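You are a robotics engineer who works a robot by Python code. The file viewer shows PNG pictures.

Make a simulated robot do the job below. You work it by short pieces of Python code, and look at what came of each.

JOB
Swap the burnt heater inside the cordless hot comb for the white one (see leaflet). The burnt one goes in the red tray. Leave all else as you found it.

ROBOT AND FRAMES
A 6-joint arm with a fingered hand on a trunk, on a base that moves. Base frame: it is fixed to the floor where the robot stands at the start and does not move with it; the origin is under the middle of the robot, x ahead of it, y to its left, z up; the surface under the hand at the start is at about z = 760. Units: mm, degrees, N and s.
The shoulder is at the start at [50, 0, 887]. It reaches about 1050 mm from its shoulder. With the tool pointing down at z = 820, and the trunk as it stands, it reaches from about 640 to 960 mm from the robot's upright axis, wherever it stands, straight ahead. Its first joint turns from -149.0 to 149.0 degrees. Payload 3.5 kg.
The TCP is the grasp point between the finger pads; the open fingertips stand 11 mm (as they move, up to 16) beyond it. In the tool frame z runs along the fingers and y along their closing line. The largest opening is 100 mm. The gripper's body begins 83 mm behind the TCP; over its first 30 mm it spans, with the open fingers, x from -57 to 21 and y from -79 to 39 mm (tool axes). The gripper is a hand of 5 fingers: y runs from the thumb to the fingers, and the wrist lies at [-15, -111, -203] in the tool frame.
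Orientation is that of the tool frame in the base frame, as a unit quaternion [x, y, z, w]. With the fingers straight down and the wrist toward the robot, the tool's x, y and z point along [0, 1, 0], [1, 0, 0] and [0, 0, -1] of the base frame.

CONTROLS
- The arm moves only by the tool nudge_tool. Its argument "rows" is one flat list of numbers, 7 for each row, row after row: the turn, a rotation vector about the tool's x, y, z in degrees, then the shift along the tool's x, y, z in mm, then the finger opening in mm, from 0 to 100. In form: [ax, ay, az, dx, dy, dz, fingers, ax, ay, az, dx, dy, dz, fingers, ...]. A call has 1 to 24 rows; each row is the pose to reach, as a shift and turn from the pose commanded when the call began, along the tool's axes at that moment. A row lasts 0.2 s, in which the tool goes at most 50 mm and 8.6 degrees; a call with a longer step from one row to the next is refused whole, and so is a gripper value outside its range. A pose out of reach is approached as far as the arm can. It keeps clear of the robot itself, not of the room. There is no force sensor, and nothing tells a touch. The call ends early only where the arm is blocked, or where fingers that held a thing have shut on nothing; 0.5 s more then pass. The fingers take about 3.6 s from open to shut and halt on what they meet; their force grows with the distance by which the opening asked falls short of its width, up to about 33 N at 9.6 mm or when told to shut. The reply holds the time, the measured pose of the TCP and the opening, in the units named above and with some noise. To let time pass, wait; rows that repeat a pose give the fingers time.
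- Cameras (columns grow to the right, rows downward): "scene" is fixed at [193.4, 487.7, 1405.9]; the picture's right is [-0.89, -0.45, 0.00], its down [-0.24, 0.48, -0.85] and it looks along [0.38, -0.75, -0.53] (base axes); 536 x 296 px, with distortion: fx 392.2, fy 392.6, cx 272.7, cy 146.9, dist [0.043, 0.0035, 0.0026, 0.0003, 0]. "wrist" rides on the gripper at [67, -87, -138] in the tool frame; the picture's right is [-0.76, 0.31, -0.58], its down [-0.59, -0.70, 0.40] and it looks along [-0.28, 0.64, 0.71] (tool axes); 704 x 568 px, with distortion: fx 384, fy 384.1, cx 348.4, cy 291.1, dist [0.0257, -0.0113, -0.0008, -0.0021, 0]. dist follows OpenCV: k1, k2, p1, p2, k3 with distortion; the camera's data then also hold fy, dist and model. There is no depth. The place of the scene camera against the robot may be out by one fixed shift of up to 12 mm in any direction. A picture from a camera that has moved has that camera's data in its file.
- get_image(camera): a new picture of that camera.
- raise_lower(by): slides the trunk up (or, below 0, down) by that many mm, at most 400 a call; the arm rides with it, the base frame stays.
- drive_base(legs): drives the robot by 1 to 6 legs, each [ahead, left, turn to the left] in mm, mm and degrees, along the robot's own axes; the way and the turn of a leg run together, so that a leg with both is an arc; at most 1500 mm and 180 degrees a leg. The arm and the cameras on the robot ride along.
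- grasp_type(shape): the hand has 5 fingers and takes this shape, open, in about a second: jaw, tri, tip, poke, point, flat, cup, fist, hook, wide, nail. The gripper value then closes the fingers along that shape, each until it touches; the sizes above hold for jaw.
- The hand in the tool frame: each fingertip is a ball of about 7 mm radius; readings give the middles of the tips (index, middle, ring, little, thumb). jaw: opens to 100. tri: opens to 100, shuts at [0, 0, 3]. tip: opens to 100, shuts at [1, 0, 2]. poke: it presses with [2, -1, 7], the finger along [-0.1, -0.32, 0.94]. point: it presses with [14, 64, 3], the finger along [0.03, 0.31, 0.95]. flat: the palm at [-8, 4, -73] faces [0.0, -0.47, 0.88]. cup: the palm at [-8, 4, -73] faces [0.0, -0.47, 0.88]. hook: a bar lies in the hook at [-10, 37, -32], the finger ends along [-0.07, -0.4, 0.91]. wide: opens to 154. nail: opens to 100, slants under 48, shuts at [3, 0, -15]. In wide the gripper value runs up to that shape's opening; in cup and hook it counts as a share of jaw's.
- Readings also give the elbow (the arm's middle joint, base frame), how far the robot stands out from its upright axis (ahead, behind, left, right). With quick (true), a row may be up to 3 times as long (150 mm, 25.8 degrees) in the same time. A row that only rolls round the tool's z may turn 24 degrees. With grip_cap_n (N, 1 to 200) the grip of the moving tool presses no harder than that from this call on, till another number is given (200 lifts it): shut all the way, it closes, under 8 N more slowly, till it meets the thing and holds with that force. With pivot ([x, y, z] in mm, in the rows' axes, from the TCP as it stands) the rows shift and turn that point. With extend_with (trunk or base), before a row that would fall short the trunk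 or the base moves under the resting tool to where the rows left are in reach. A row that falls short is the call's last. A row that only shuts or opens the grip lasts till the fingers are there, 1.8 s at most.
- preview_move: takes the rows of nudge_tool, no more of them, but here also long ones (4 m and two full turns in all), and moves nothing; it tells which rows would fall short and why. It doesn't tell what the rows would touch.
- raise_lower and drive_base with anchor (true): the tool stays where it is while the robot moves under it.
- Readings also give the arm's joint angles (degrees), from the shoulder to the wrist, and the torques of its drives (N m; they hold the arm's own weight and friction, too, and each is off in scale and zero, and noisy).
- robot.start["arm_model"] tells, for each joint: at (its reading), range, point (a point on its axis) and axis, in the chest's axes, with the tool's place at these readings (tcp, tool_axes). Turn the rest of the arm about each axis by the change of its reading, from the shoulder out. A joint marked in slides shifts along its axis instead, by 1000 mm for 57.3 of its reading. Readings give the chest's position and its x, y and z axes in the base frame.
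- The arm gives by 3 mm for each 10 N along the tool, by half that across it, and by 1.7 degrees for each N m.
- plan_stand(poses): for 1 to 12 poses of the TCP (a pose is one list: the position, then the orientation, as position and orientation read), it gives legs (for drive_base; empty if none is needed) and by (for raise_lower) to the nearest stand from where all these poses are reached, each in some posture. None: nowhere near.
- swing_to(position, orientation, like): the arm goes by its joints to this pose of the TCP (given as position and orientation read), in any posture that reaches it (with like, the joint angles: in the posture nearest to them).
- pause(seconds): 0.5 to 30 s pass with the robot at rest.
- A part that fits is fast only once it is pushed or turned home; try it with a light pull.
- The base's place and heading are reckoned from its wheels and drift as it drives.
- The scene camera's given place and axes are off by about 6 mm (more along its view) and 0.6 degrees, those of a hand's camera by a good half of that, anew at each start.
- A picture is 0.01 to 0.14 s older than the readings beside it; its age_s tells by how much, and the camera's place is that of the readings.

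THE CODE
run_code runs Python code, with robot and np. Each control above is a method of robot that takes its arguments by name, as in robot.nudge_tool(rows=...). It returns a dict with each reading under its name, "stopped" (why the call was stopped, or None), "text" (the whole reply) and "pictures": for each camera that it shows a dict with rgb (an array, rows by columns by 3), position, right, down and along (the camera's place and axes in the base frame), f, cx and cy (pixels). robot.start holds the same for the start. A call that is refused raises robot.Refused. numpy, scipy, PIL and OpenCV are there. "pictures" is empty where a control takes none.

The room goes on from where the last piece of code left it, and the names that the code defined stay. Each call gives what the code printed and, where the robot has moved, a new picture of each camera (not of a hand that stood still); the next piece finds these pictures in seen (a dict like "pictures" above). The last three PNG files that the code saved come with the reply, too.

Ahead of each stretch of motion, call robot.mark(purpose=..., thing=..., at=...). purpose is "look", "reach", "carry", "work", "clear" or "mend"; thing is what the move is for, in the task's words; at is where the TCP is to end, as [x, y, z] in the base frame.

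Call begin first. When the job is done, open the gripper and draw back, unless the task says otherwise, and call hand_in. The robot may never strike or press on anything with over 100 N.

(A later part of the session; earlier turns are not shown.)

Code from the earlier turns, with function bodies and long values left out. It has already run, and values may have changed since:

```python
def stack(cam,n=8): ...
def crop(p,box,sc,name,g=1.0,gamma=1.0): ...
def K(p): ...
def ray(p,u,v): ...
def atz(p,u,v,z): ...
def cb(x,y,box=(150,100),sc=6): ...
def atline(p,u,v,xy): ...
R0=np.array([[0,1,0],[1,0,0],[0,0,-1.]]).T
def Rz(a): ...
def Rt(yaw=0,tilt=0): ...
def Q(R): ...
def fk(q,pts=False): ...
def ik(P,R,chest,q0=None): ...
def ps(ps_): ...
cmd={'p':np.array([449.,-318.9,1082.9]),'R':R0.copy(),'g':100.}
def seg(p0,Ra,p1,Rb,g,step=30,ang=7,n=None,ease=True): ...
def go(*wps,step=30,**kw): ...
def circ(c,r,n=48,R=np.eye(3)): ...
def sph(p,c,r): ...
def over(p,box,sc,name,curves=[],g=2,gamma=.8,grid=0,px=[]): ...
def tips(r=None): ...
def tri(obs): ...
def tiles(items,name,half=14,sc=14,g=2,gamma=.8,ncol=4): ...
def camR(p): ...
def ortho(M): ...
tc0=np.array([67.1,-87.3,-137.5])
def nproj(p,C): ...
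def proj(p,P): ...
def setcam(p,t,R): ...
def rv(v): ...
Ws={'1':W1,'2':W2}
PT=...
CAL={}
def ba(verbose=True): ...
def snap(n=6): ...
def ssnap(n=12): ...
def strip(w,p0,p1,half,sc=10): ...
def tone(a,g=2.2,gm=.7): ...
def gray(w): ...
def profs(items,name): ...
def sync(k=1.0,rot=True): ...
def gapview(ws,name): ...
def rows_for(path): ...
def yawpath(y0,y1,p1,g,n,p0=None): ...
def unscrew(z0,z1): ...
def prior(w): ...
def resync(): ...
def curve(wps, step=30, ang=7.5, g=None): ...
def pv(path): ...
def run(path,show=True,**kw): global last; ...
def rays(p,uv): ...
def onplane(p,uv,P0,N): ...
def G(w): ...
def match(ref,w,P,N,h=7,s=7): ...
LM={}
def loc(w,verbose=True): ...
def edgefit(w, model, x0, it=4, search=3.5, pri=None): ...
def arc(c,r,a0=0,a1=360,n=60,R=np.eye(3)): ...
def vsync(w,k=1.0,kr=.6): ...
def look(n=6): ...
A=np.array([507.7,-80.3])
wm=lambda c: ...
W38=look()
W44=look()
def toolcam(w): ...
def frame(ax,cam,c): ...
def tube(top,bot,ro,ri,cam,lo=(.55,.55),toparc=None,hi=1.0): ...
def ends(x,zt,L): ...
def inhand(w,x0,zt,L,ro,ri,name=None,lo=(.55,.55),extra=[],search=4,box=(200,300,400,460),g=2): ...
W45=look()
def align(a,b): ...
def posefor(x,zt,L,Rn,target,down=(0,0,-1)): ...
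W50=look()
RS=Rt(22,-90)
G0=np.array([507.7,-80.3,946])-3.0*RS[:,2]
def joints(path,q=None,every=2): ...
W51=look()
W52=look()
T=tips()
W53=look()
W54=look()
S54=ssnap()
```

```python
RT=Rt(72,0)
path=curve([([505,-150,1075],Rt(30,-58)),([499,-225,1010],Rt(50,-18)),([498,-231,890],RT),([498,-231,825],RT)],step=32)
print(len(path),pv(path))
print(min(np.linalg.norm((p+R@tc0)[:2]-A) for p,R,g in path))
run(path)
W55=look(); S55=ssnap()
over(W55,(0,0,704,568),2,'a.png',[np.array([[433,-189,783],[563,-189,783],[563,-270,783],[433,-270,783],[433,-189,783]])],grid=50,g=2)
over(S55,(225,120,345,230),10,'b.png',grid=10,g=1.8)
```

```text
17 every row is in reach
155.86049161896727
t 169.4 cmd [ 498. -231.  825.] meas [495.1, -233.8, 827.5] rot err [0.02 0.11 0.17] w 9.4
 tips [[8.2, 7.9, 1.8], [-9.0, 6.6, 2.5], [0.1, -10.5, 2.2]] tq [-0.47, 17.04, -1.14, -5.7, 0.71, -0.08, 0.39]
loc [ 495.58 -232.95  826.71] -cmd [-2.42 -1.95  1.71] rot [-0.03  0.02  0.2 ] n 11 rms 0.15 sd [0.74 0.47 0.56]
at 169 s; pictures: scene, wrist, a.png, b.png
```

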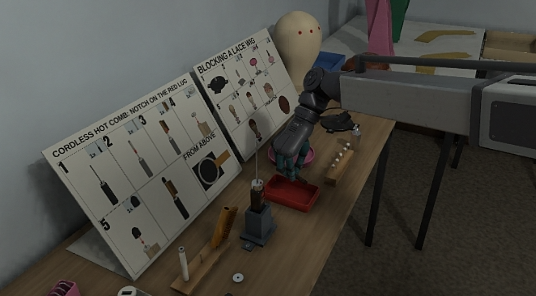

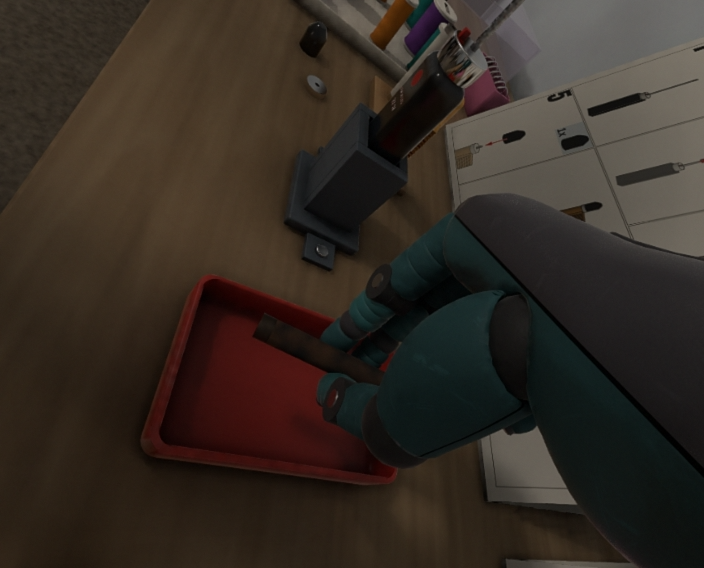

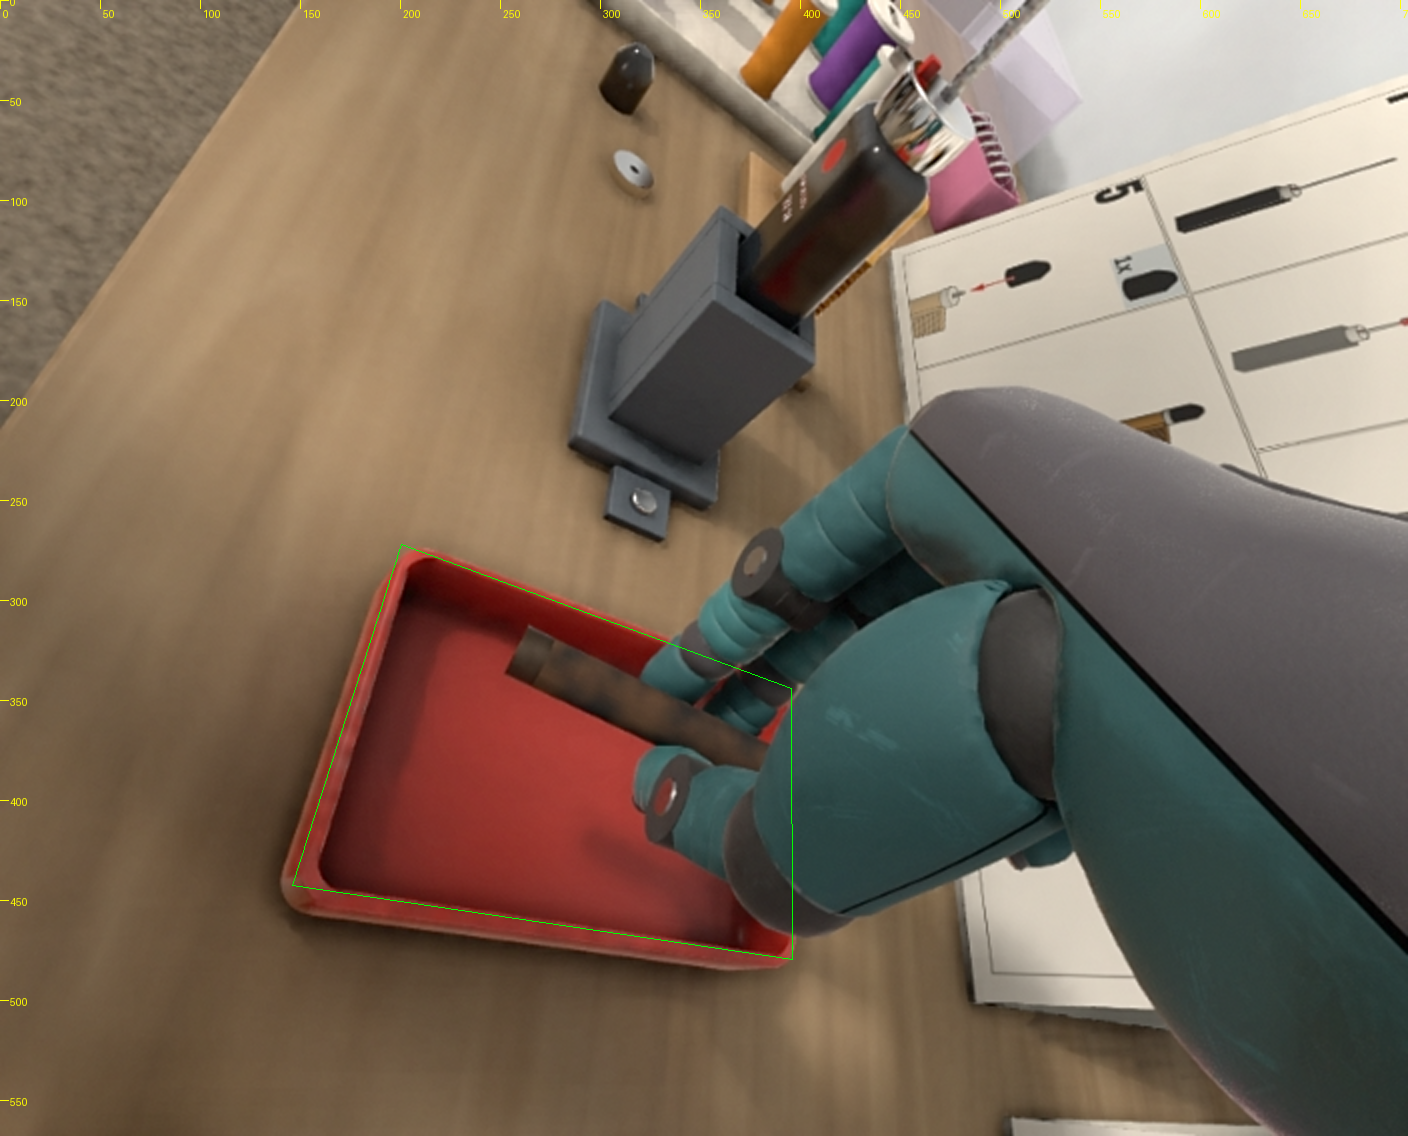

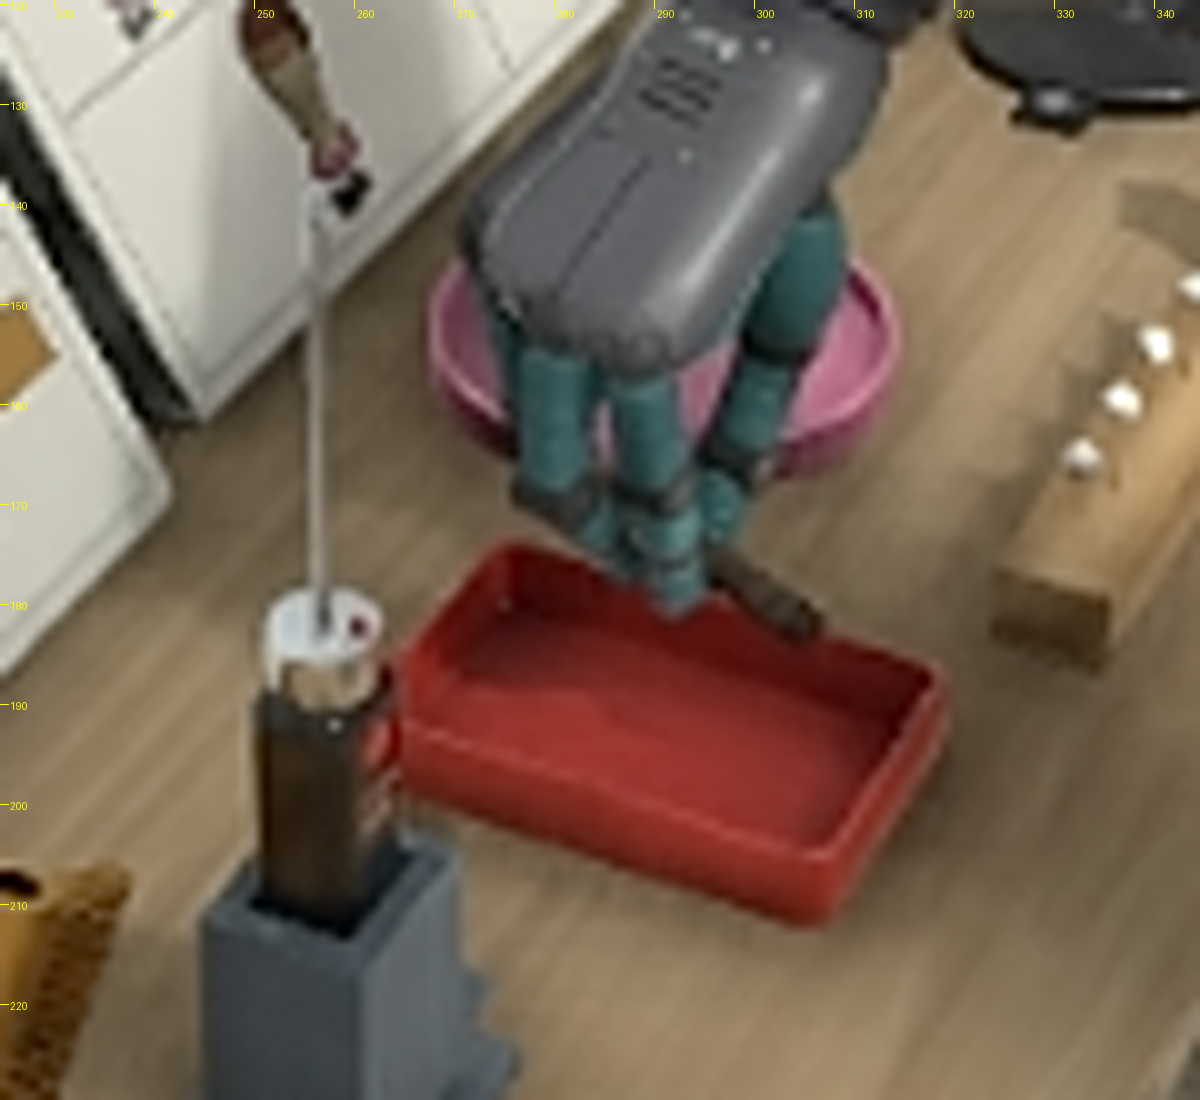

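```python
RT2=Rt(72,7)
path=seg(cmd['p'],cmd['R'],[499,-230,785],RT2,0,n=3)+seg([499,-230,785],RT2,[499,-230,775.5],RT2,0,n=3)
t=pv(path); print(t)
assert t.startswith('every')
run(path)
robot.mark(purpose='clear',thing='burnt heater',at=[499,-230,830])
go(dict(g=24),dict(d=[0,0,55],n=3))
W56=look(); S56=ssnap()
over(S56,(225,120,345,230),10,'b.png',grid=10,g=1.8)
```

```text
every row is in reach
t 170.9 cmd [ 499.  -230.   775.5] meas [499.7, -231.0, 777.2] rot err [-0.15  0.1   0.26] w 9.4
 tips [[8.2, 7.9, 1.8], [-9.0, 6.6, 2.5], [0.1, -10.5, 2.2]] tq [-0.61, 18.36, -0.89, -6.87, 0.65, -0.2, 0.39]
t 173.3 cmd [ 499.  -230.   830.5] meas [499.7, -230.2, 833.0] rot err [0.2  0.16 0.12] w 25.4
 tips [[9.1, 18.6, 3.7], [-9.3, 19.4, 3.9], [-0.7, -20.8, 2.4]] tq [-0.28, 17.31, -0.92, -5.02, 0.7, -0.34, 0.42]
loc [ 499.54 -230.28  832.4 ] -cmd [ 0.54 -0.28  1.9 ] rot [0.11 0.08 0.04] n 12 rms 0.20 sd [0.66 0.43 0.53]
at 173 s; pictures: scene, wrist, b.png
```

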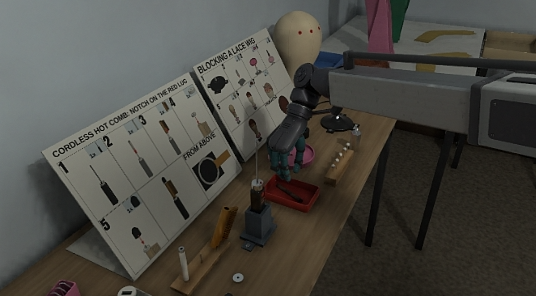

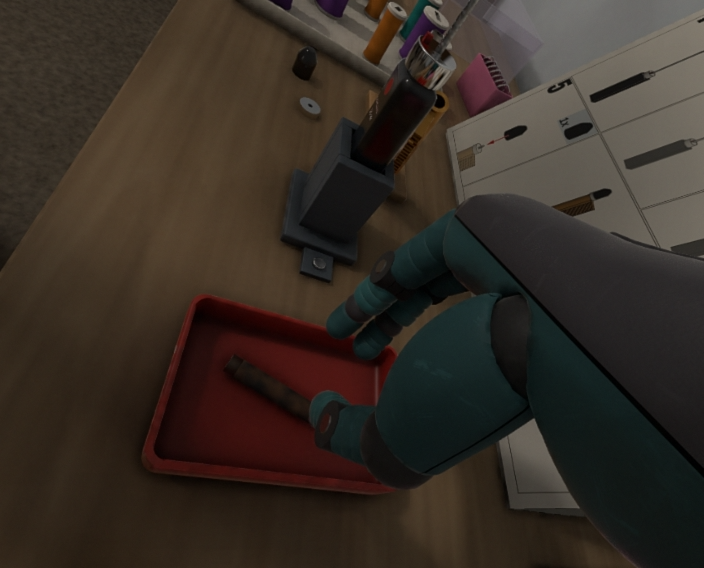

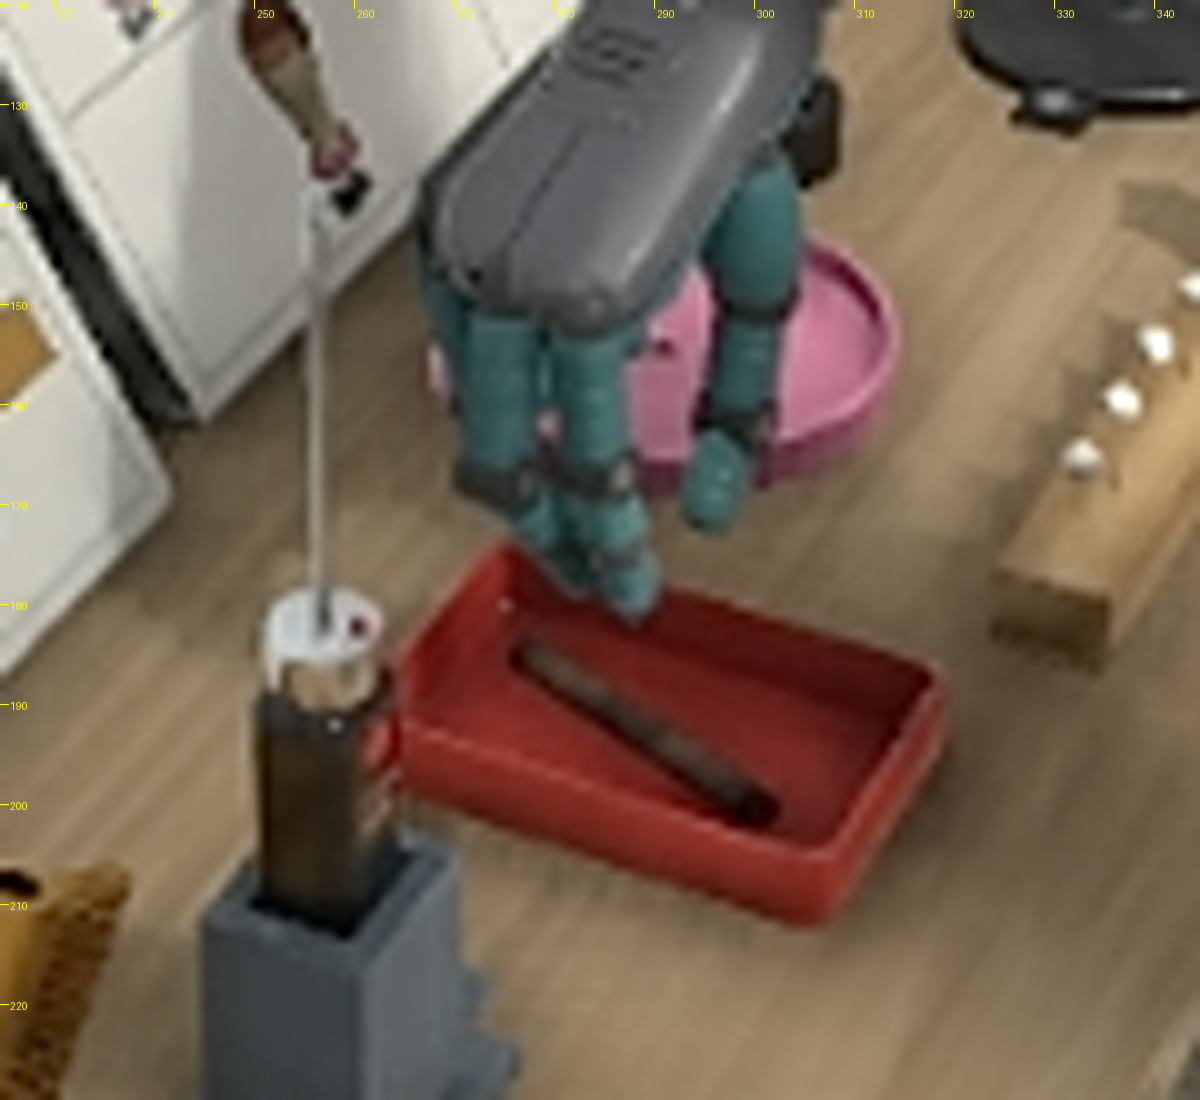

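```python
cmd['p']=cmd['p']+[.4,0,1.0]
WH=CAL['X']['wtop'].copy()
robot.mark(purpose='reach',thing='white heater',at=[567.7,105.2,848])
p1=curve([([500,-225,930],Rt(45,3)),([512,-165,1040],Rt(18)),([530,-70,1060],R0),([558,50,1010],R0),([567.5,103,920],R0),([567.5,105,878],R0)],step=36,g=28)
print(len(p1),pv(p1))
run(p1)
W57=look()
x,e=edgefit(W57,lambda x:[arc([x[0],x[1],858],x[2],-60,60),arc([x[0],x[1],858],x[3])],[*WH[:2],5.25,2.25],search=2.5); print(x,e)
over(W57,(200,300,400,460),7,'a.png',[circ(WH,5.25),circ([*WH[:2],770],5.25),circ([x[0],x[1],858],x[3])],grid=10)
```

```text
18 every row is in reach
t 177.7 cmd [567.5 105.  878. ] meas [564.5, 106.7, 878.2] rot err [0.   0.32 0.32] w 26.0
 tips [[9.4, 20.6, 4.2], [-8.6, 21.5, 4.0], [-0.2, -21.8, 3.1]] tq [-0.26, 16.01, -0.97, -4.57, 0.08, 0.92, 0.43]
loc [565.88 105.69 876.91] -cmd [-1.62  0.69 -1.09] rot [-0.02  0.16  0.34] n 10 rms 0.36 sd [0.42 0.31 0.5 ]
[567.81 105.3    5.44   2.45] 0.09284498451210793
at 178 s; pictures: scene, wrist, a.png
```

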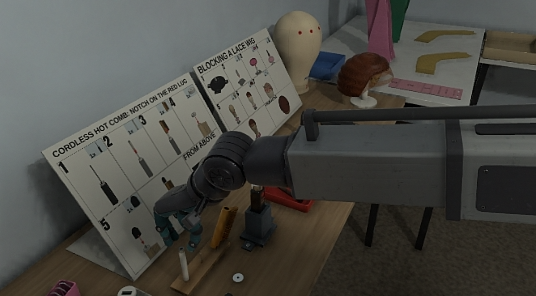

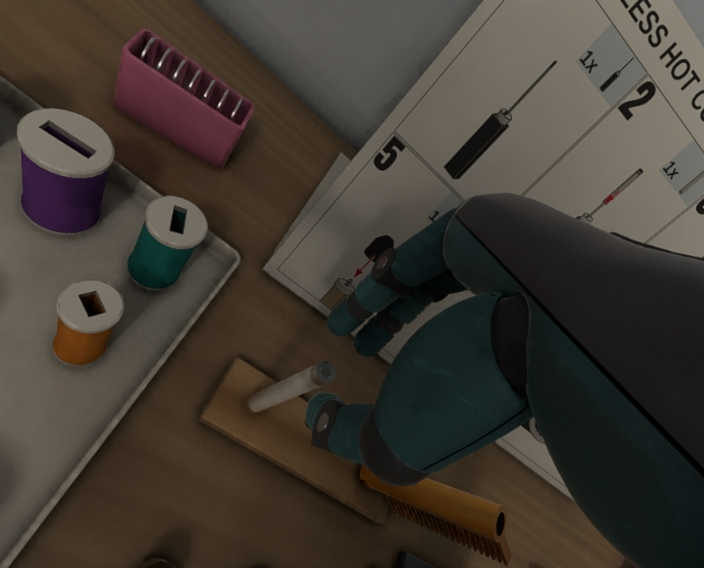

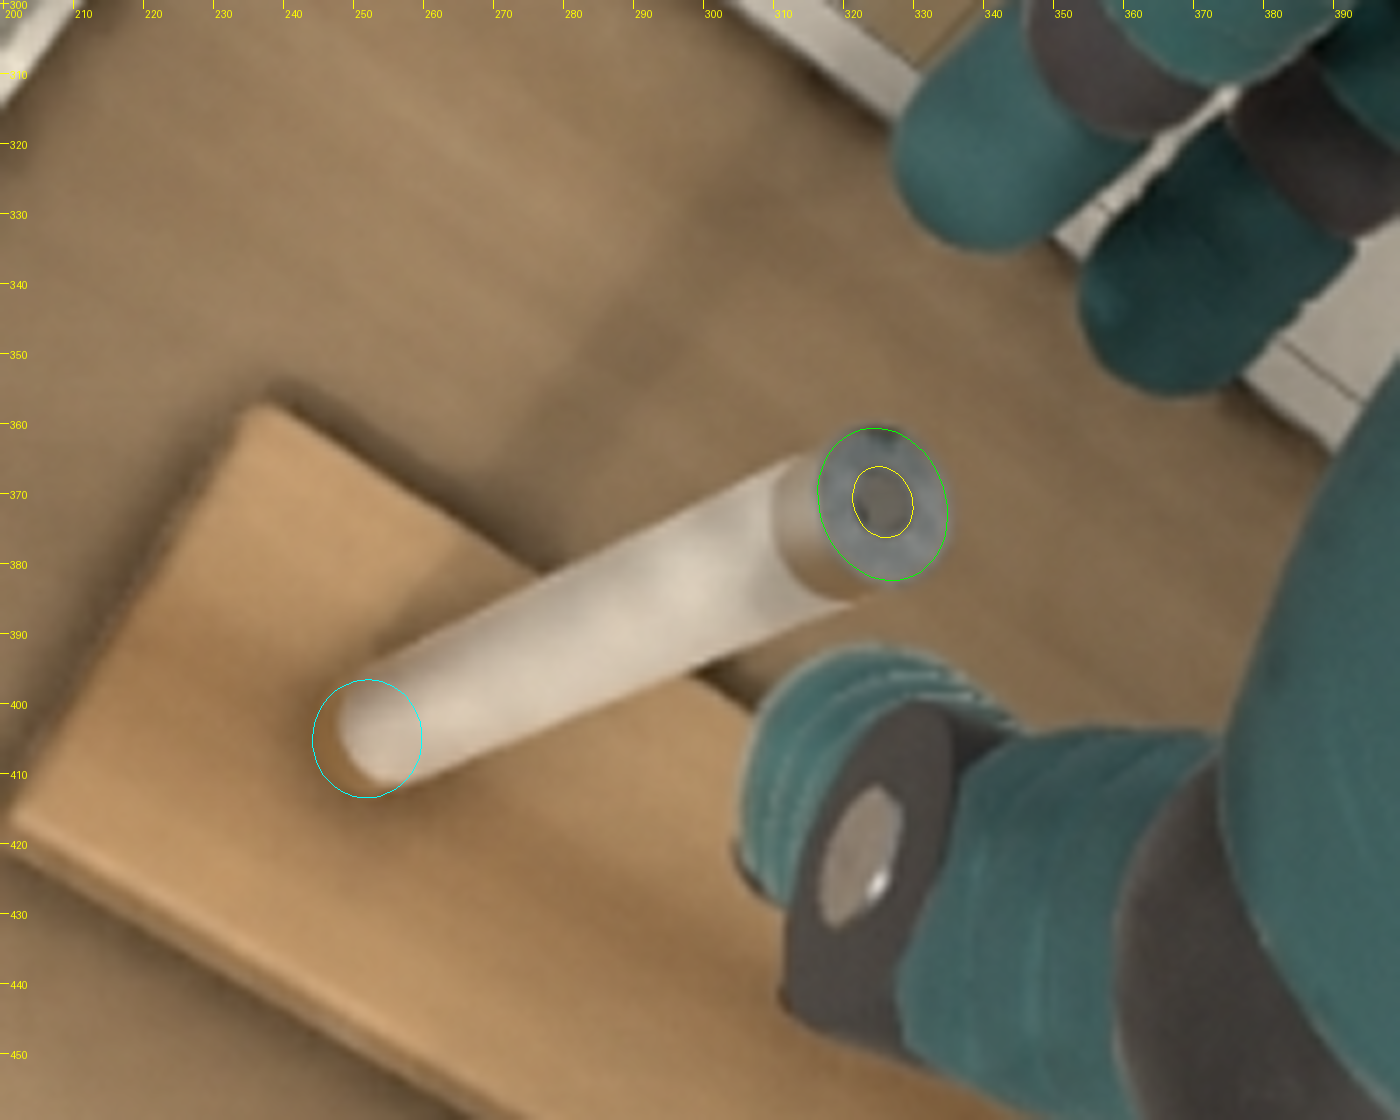

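```python
def addviews(d):
    for k,w in d.items():
        Ws[k]=w
        for n,(rk,N) in LM.items():
            m=match(Ws[rk],w,CAL['X'][n],N,s=3)
            if m: PT[n][k]=m
PT['wtop']['57']=tuple(proj(W57,[x[0],x[1],858])[0])
addviews({'38':W38,'44':W44,'45':W45,'50':W50,'51':W51,'54':W54,'55':W55,'57':W57})
for k in ('38','45','50'):
    w=Ws[k]; y,e=edgefit(w,lambda x:[arc([x[0],x[1],858],2.45)],WH[:2],search=2.5); PT['wtop'][k]=tuple(proj(w,[*y,858])[0]); print(k,y)
ba()
WH=CAL['X']['wtop'].copy()
vsync(W57,.6,.6)
go(dict(p=[WH[0]-.7,WH[1]-.2,WH[2]-12],R=R0,g=22,n=4))
W58=look()
x,e=edgefit(W58,lambda x:[arc([x[0],x[1],WH[2]],5.4,-60,60),arc([x[0],x[1],WH[2]],2.45)],WH[:2],search=2.5); print(x,e)
over(W58,(200,300,400,460),7,'a.png',[circ([*x,WH[2]],5.4),circ([*x,WH[2]-82],5.4)],grid=10)
```

```text
38 [568.36 105.45]
45 [567.72 105.25]
50 [567.67 105.32]
cost 64.33370786314643 692 mount [-0.03  2.1   2.98  0.21 -0.21  0.12] scene [-9.09  1.43  2.    0.19  0.15 -0.14]
1 [-0.01 -0.43  0.07 -0.07 -0.01 -0.05]
2 [-0.88 -0.28 -0.21 -0.18  0.08 -0.08]
3 [-0.38  0.07  0.24  0.02  0.04 -0.  ]
6 [ 0.8   0.49 -0.04  0.01 -0.07  0.04]
7 [-0.05 -0.2  -0.13  0.03  0.02  0.18]
25 [ 0.39 -0.5   0.   -0.13  0.02  0.04]
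26 [-0.16 -0.49 -0.23 -0.04  0.06 -0.04]
27 [-0.27 -0.19  0.24 -0.05  0.01 -0.04]
31 [ 0.05  0.72  0.17  0.06 -0.05  0.08]
33 [ 0.53 -0.53  0.4   0.04 -0.   -0.03]
34 [ 0.04  0.55  0.68  0.05 -0.06 -0.04]
38 [-0.07 -0.51  0.22 -0.01 -0.04  0.02]
44 [ 0.21  0.34 -0.68  0.02  0.03  0.02]
45 [ 0.4   0.81 -1.2   0.11  0.03 -0.05]
50 [-0.3   0.12  0.57  0.09 -0.03 -0.07]
51 [-0.09  0.29 -0.12  0.02 -0.03 -0.03]
54 [ 0.3  -0.12 -0.11  0.03 -0.04 -0.04]
55 [-0.27 -0.05  0.24 -0.03 -0.08  0.09]
57 [-0.19  0.11 -0.49 -0.02  0.09  0.05]
dish [ 572.47 -400.23  764.04]
scr1 [ 507.75 -127.86  767.71]
scr2 [507.73 -31.77 767.57]
wtop [567.99 105.27 858.03]
p2top [567.7   55.14 795.93]
p3top [567.99   5.07 795.66]
p2bot [567.68  55.1  769.64]
p3bot [567.49   5.61 769.89]
lc1 [ 662.94 -271.94  764.94]
lc2 [663.43 149.37 763.69]
o1 [ 689.62 -256.07  812.02]
o2 [ 700.37 -255.99  830.06]
t 179.0 cmd [567.29 105.07 846.03] meas [568.2, 105.6, 845.8] rot err [ 0.08 -0.08 -0.24] w 21.5
 tips [[8.8, 18.2, 3.5], [-9.5, 18.7, 4.2], [-0.3, -18.8, 2.2]] tq [-0.01, 15.75, -1.06, -5.34, 0.05, 0.95, 0.4]
loc [567.63 103.7  846.84] -cmd [ 0.34 -1.37  0.81] rot [ 0.14 -0.1  -0.17] n 9 rms 0.14 sd [0.43 0.26 0.42]
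[568.01 104.97] 0.16623418618370084
at 179 s; pictures: scene, wrist, a.png
```

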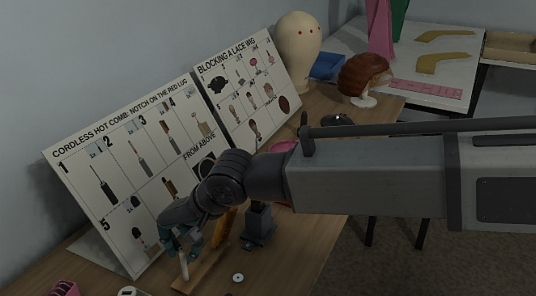

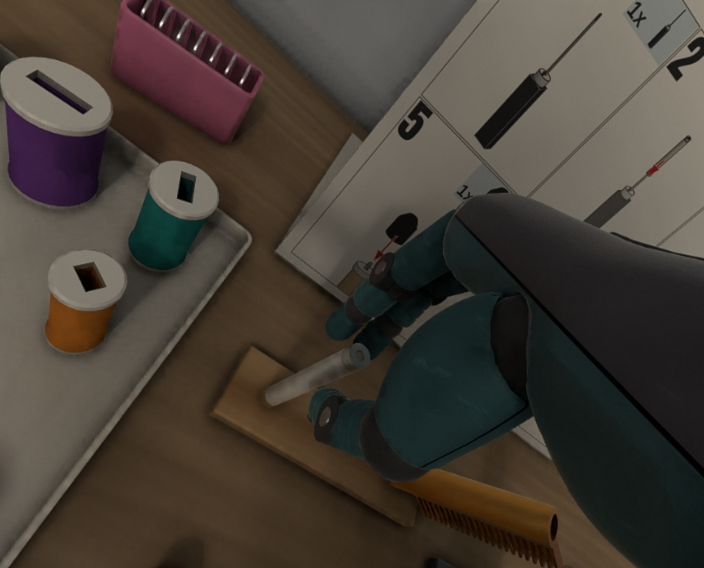

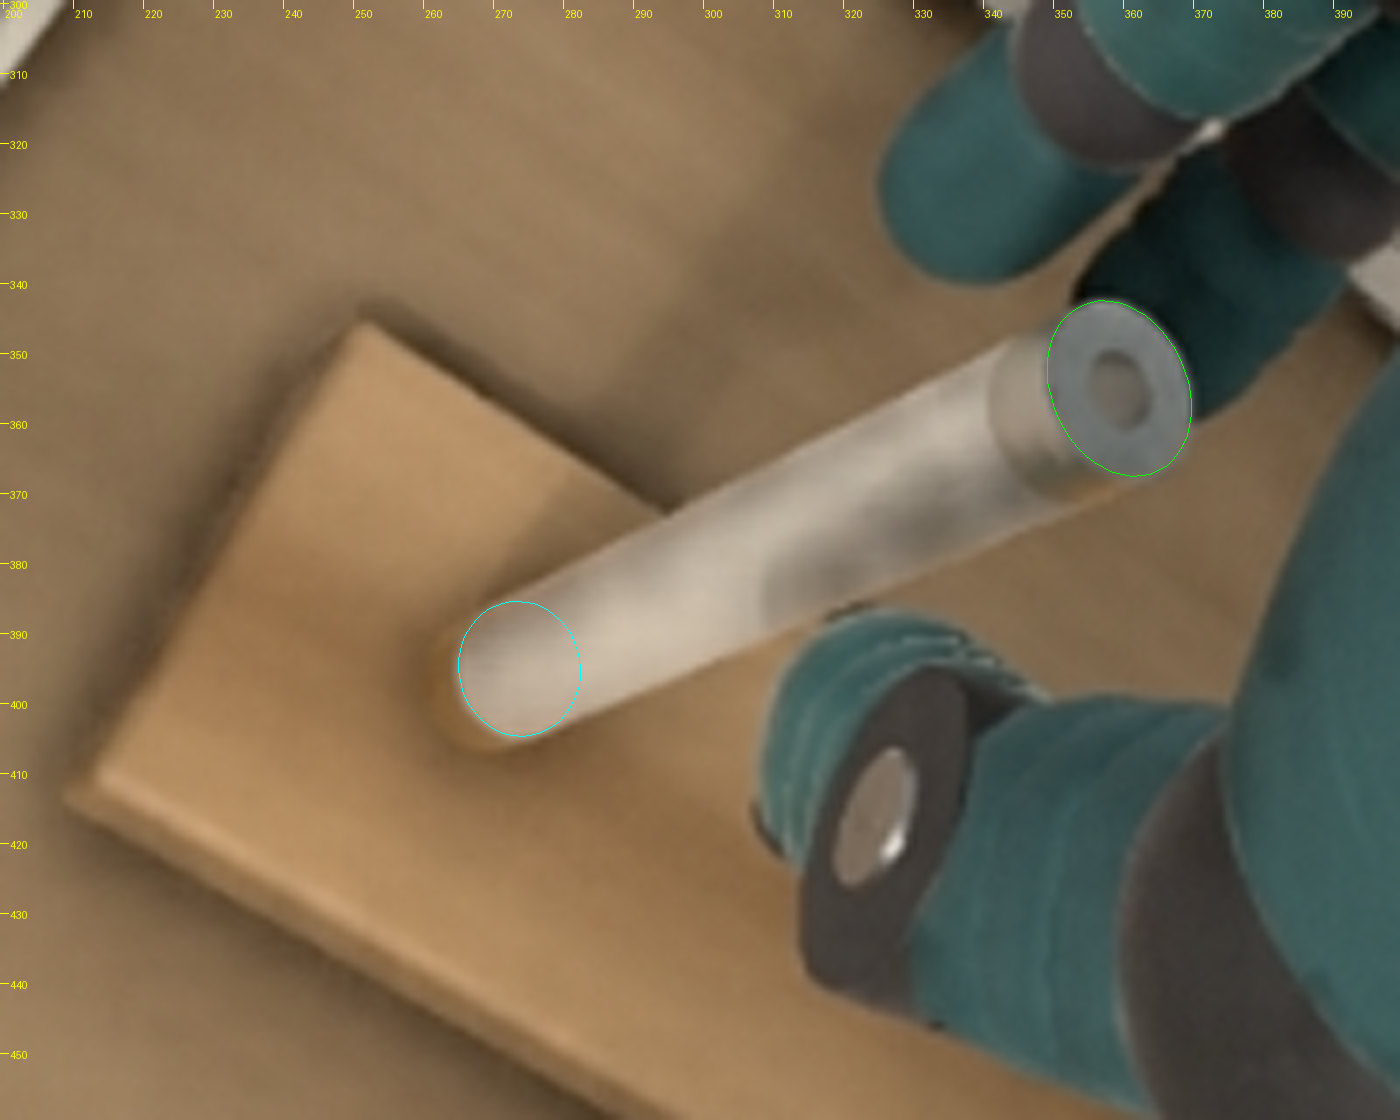

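```python
go(dict(g=0),dict(g=0),grip_cap_n=6)
W59=look()
ZT=-(WH[2]-W59['tool'][0][2]); print(ZT)
xh,tp,bt=inhand(W59,[1.3,.4,1.3,.4],ZT,82,5.4,2.45,'a.png',lo=(.55,.55),search=3,g=2.5)
```

```text
t 180.7 cmd [567.29 105.07 846.03] meas [568.4, 105.4, 845.5] rot err [ 0.08 -0.08 -0.24] w 5.7
 tips [[8.2, 11.9, 3.9], [-9.0, 5.4, 3.3], [0.2, -7.9, 1.4]] tq [-0.26, 15.89, -1.15, -5.59, 0.04, 0.98, 0.42]
loc [567.66 103.49 846.57] -cmd [ 0.37 -1.58  0.53] rot [ 0.16 -0.11 -0.12] n 9 rms 0.09 sd [0.43 0.25 0.42]
-11.468788624130752
in hand [ 4.45  0.57  1.1  -0.22] res 0.18 world top [568.22 107.91 858.05] bot [567.58 104.78 776.11]
at 181 s; pictures: scene, wrist, a.png
```

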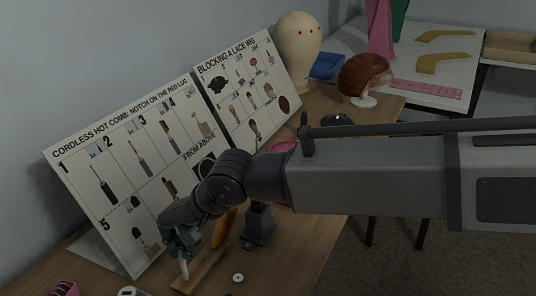

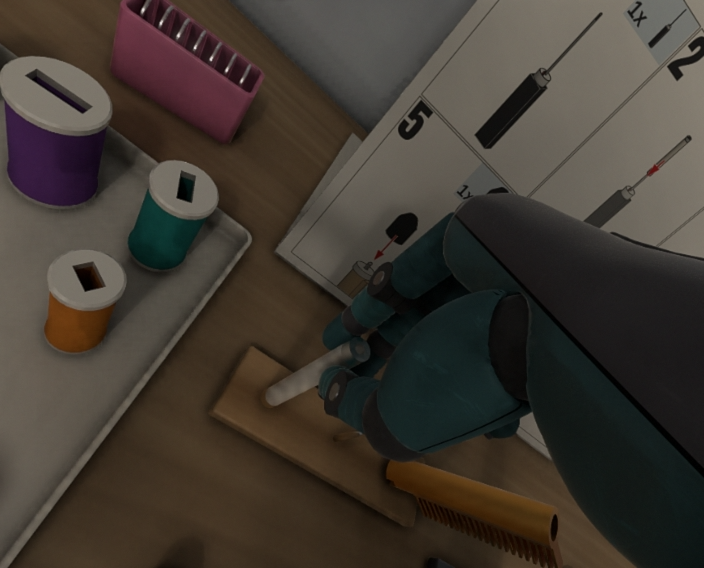

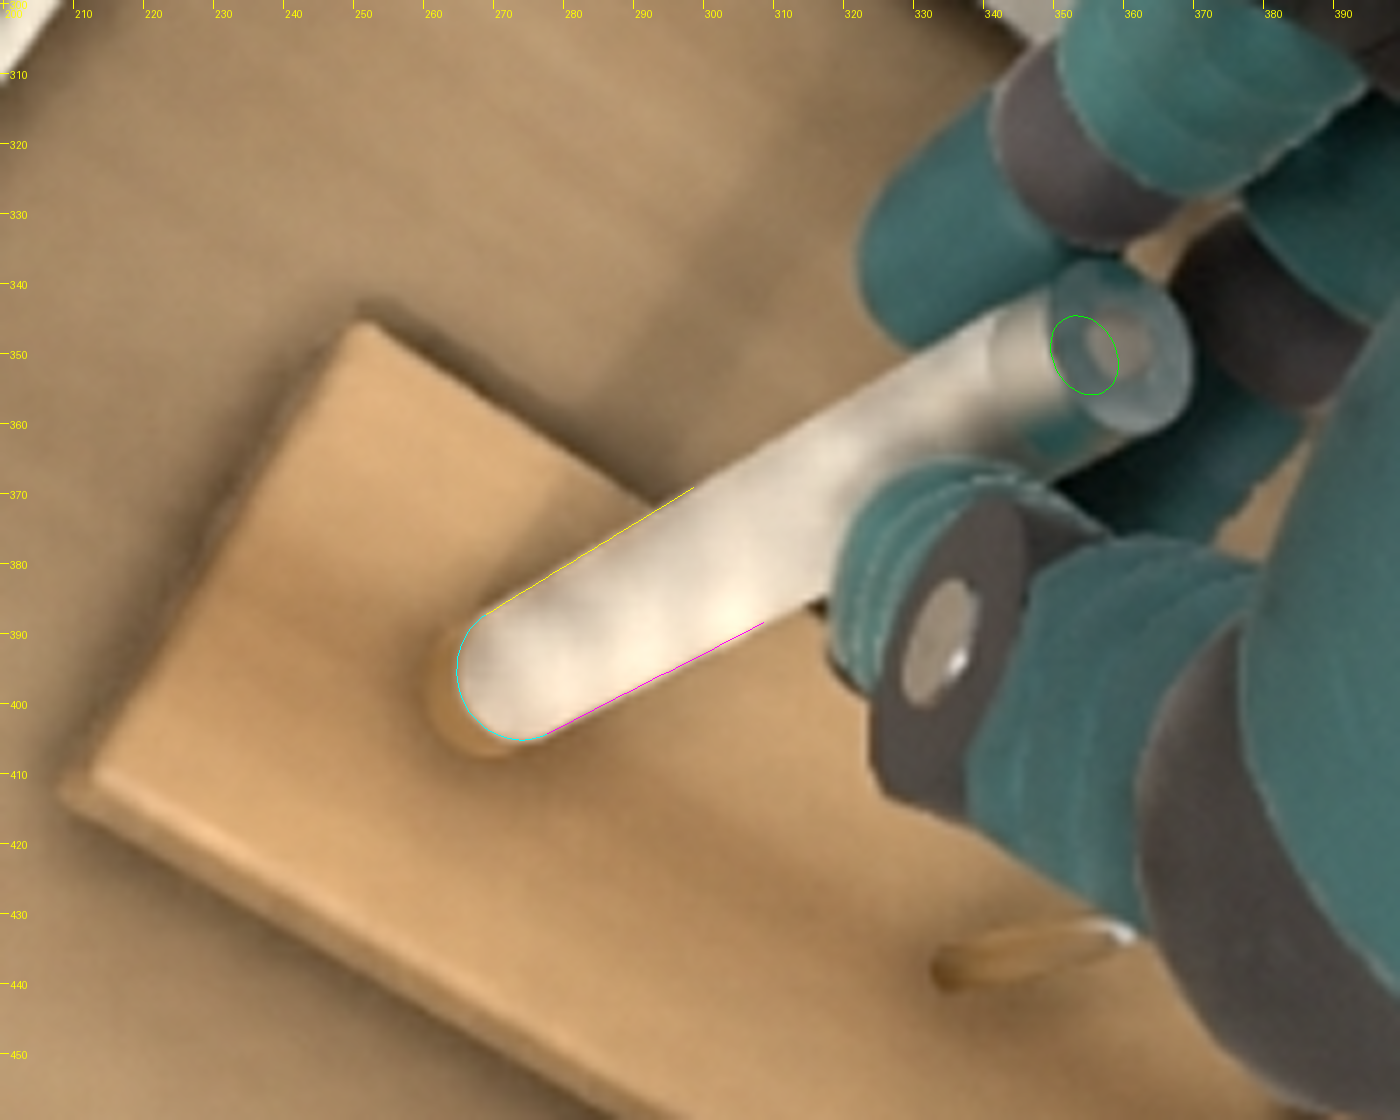

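```python
def heater(w,x0,name=None,extra=[],search=4,box=(200,300,400,460),g=2.5,sc=7,zt=None):
    zt=ZT if zt is None else zt
    q=toolcam(w)
    def m(x):
        top,bot=ends(x,zt,82); c=tube(top,bot,5.35,5.4,CAL['tc'],(.45,.55),hi=.98); F=frame(bot-top,CAL['tc'],top)
        return c+[arc(top,2.45,0,360,30,F)]
    x,e=edgefit(q,m,x0,it=6,search=search); top,bot=ends(x,zt,82); bot=top+(bot-top)*88/82; p,R=w['tool']
    print('in hand',x,'res %.2f'%e,'world top',p+R@top,'foot',p+R@bot)
    if name: over(w,box,sc,name,[c@R.T+p for c in m(x)]+extra,g=g,grid=10)
    return x,p+R@top,p+R@bot
def guess(w,uvt,uvb,zt,L):
    q=toolcam(w); return np.r_[atz(q,*uvt,zt)[:2],atz(q,*uvb,zt+L)[:2]]
xh,tp,bt=heater(W59,guess(W59,(359.5,349),(273.5,395.5),ZT,82),search=2.5)
robot.mark(purpose='carry',thing='white heater',at=[507.7,-80,981])
go(dict(d=[0,0,30],n=4,ease=False),dict(d=[0,0,25],n=2,ease=False))
W60=look()
xh,tp,bt=heater(W60,xh,'a.png')
```

```text
in hand [ 2.52  2.83  1.18 -0.34] res 0.20 world top [570.47 105.97 858.05] foot [567.24 104.78 770.11]
t 182.4 cmd [567.29 105.07 901.03] meas [566.5, 105.4, 901.6] rot err [ 0.08 -0.08 -0.24] w 1.9
 tips [[9.2, 10.9, 3.0], [-9.2, 3.2, 3.4], [-0.3, -7.7, 2.5]] tq [0.1, 15.84, -1.17, -3.65, 0.08, 0.94, 0.39]
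loc [567.49 104.89 902.52] -cmd [ 0.2  -0.18  1.48] rot [ 0.15 -0.08 -0.19] n 15 rms 0.09 sd [0.34 0.24 0.46]
in hand [2.8  1.57 0.18 1.69] res 0.21 world top [569.05 107.66 913.99] foot [569.29 105.07 826.03]
at 182 s; pictures: scene, wrist, a.png
```

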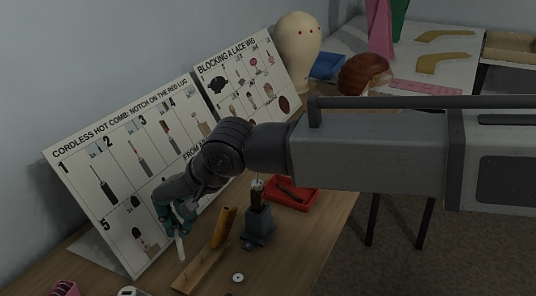

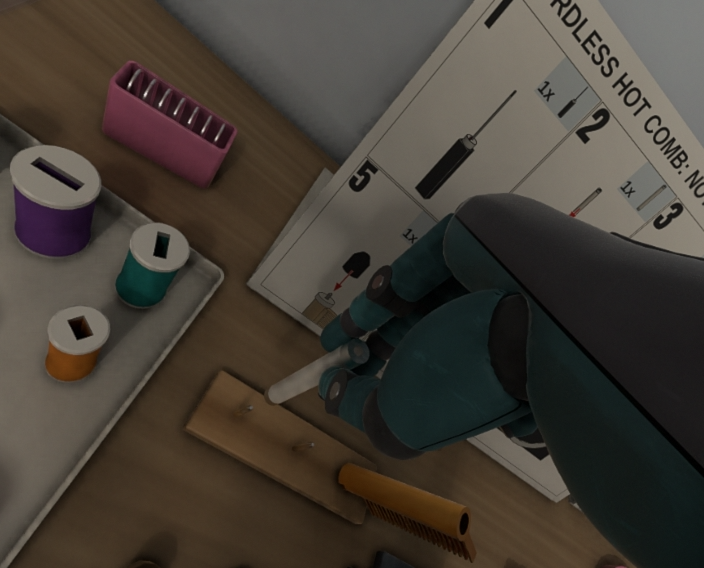

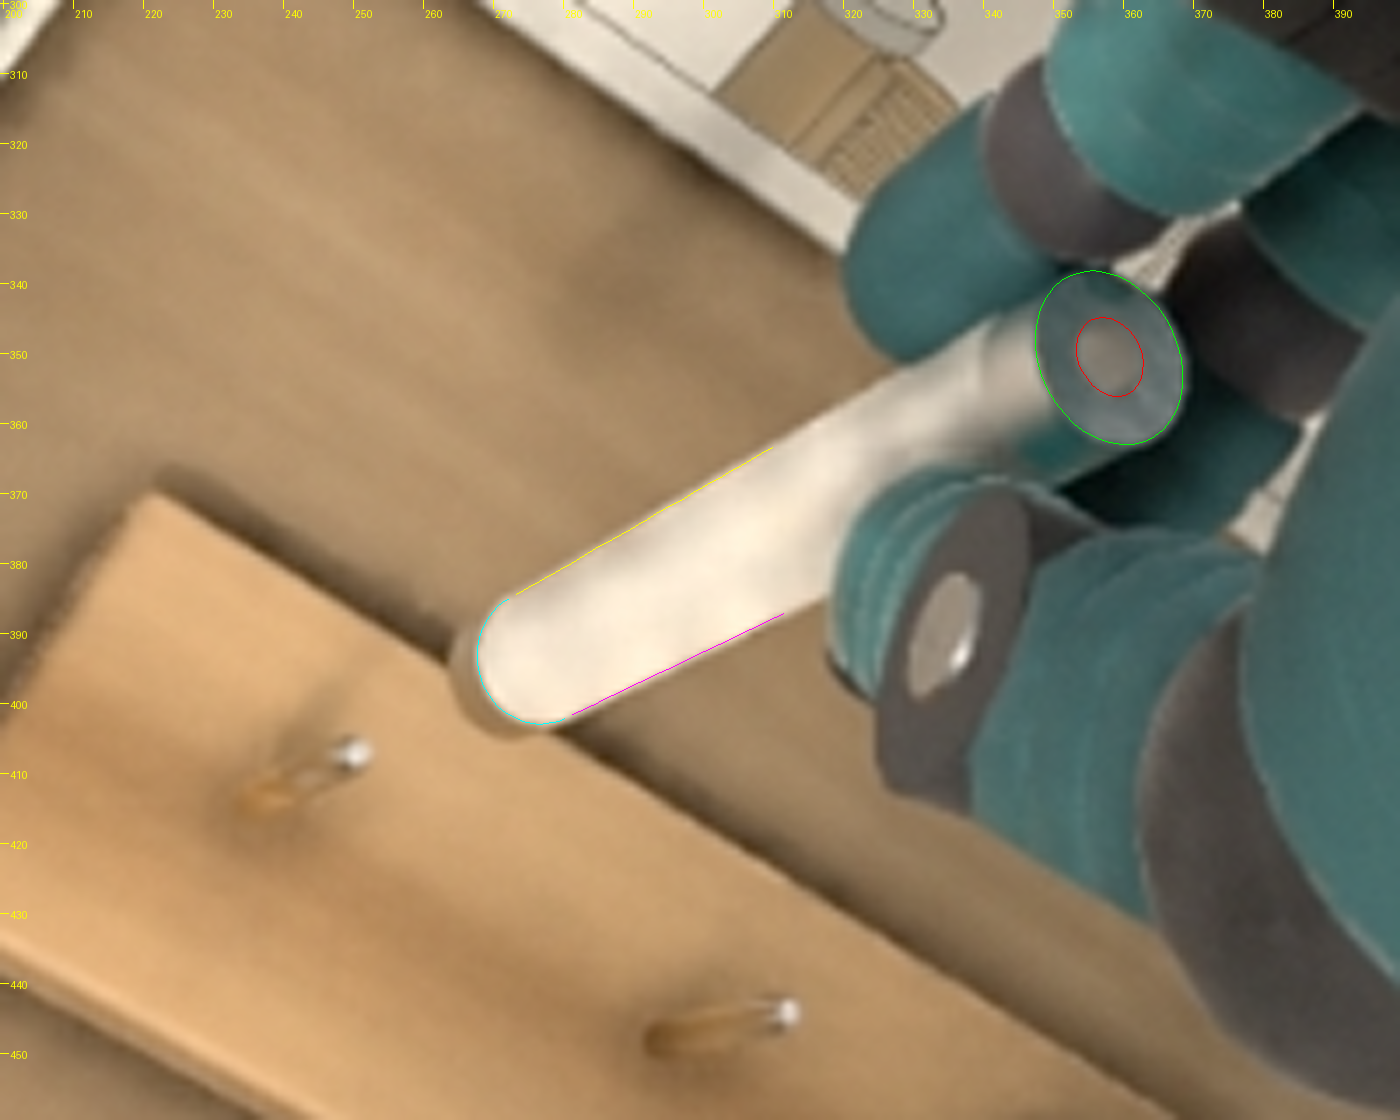

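```python
def hpose(x,target,Rn=R0,down=(0,0,-1)):
    top,bot=ends(x,ZT,82); bot=top+(bot-top)*88/82; R=align(Rn@(bot-top),down)@Rn; return np.array(target,float)-R@bot,R
vsync(W60,.7,.6)
p1,R1=hpose(xh,[507.5,-80,1032])
path=curve([([560,80,1040],R1),([530,-20,1120],R1),(p1+[0,0,12],R1)],step=32)+seg(p1+[0,0,12],R1,p1,R1,0,n=3)
print(pv(path)); run(path)
W61=look(10); S61=ssnap(20)
xh,tp,bt=heater(W61,xh,'a.png',extra=[circ([507.7,-80,1012.5],1.75),circ([508,-80,904.2],12.5)],box=(175,330,380,460))
over(W61,(225,380,290,430),20,'b.png',[circ([507.7,-80,1012.2],1.75)],grid=5,g=2.2)
over(S61,(235,90,280,195),12,'c.png',[circ([507.7,-80,1012.2],1.75),circ(bt,5.4),circ(tp,5.4)],grid=10,g=1.4)
```

```text
every row is in reach
t 185.5 cmd [ 505.92  -82.43 1108.45] meas [508.5, -82.6, 1108.8] rot err [-0.3  -0.01  0.16] w 1.2
 tips [[9.2, 10.9, 3.0], [-8.2, 4.2, 3.0], [-0.3, -7.7, 2.5]] tq [-0.64, 14.82, -1.18, 3.73, 0.18, 0.99, 0.47]
loc [ 507.24  -84.37 1109.67] -cmd [ 1.33 -1.94  1.22] rot [-0.19  0.09  0.07] n 44 rms 0.06 sd [0.33 0.29 0.24]
in hand [2.65 1.58 1.35 1.48] res 0.20 world top [ 508.85  -82.05 1121.21] foot [ 508.47  -80.92 1033.21]
at 186 s; pictures: scene, wrist, a.png, b.png, c.png
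```

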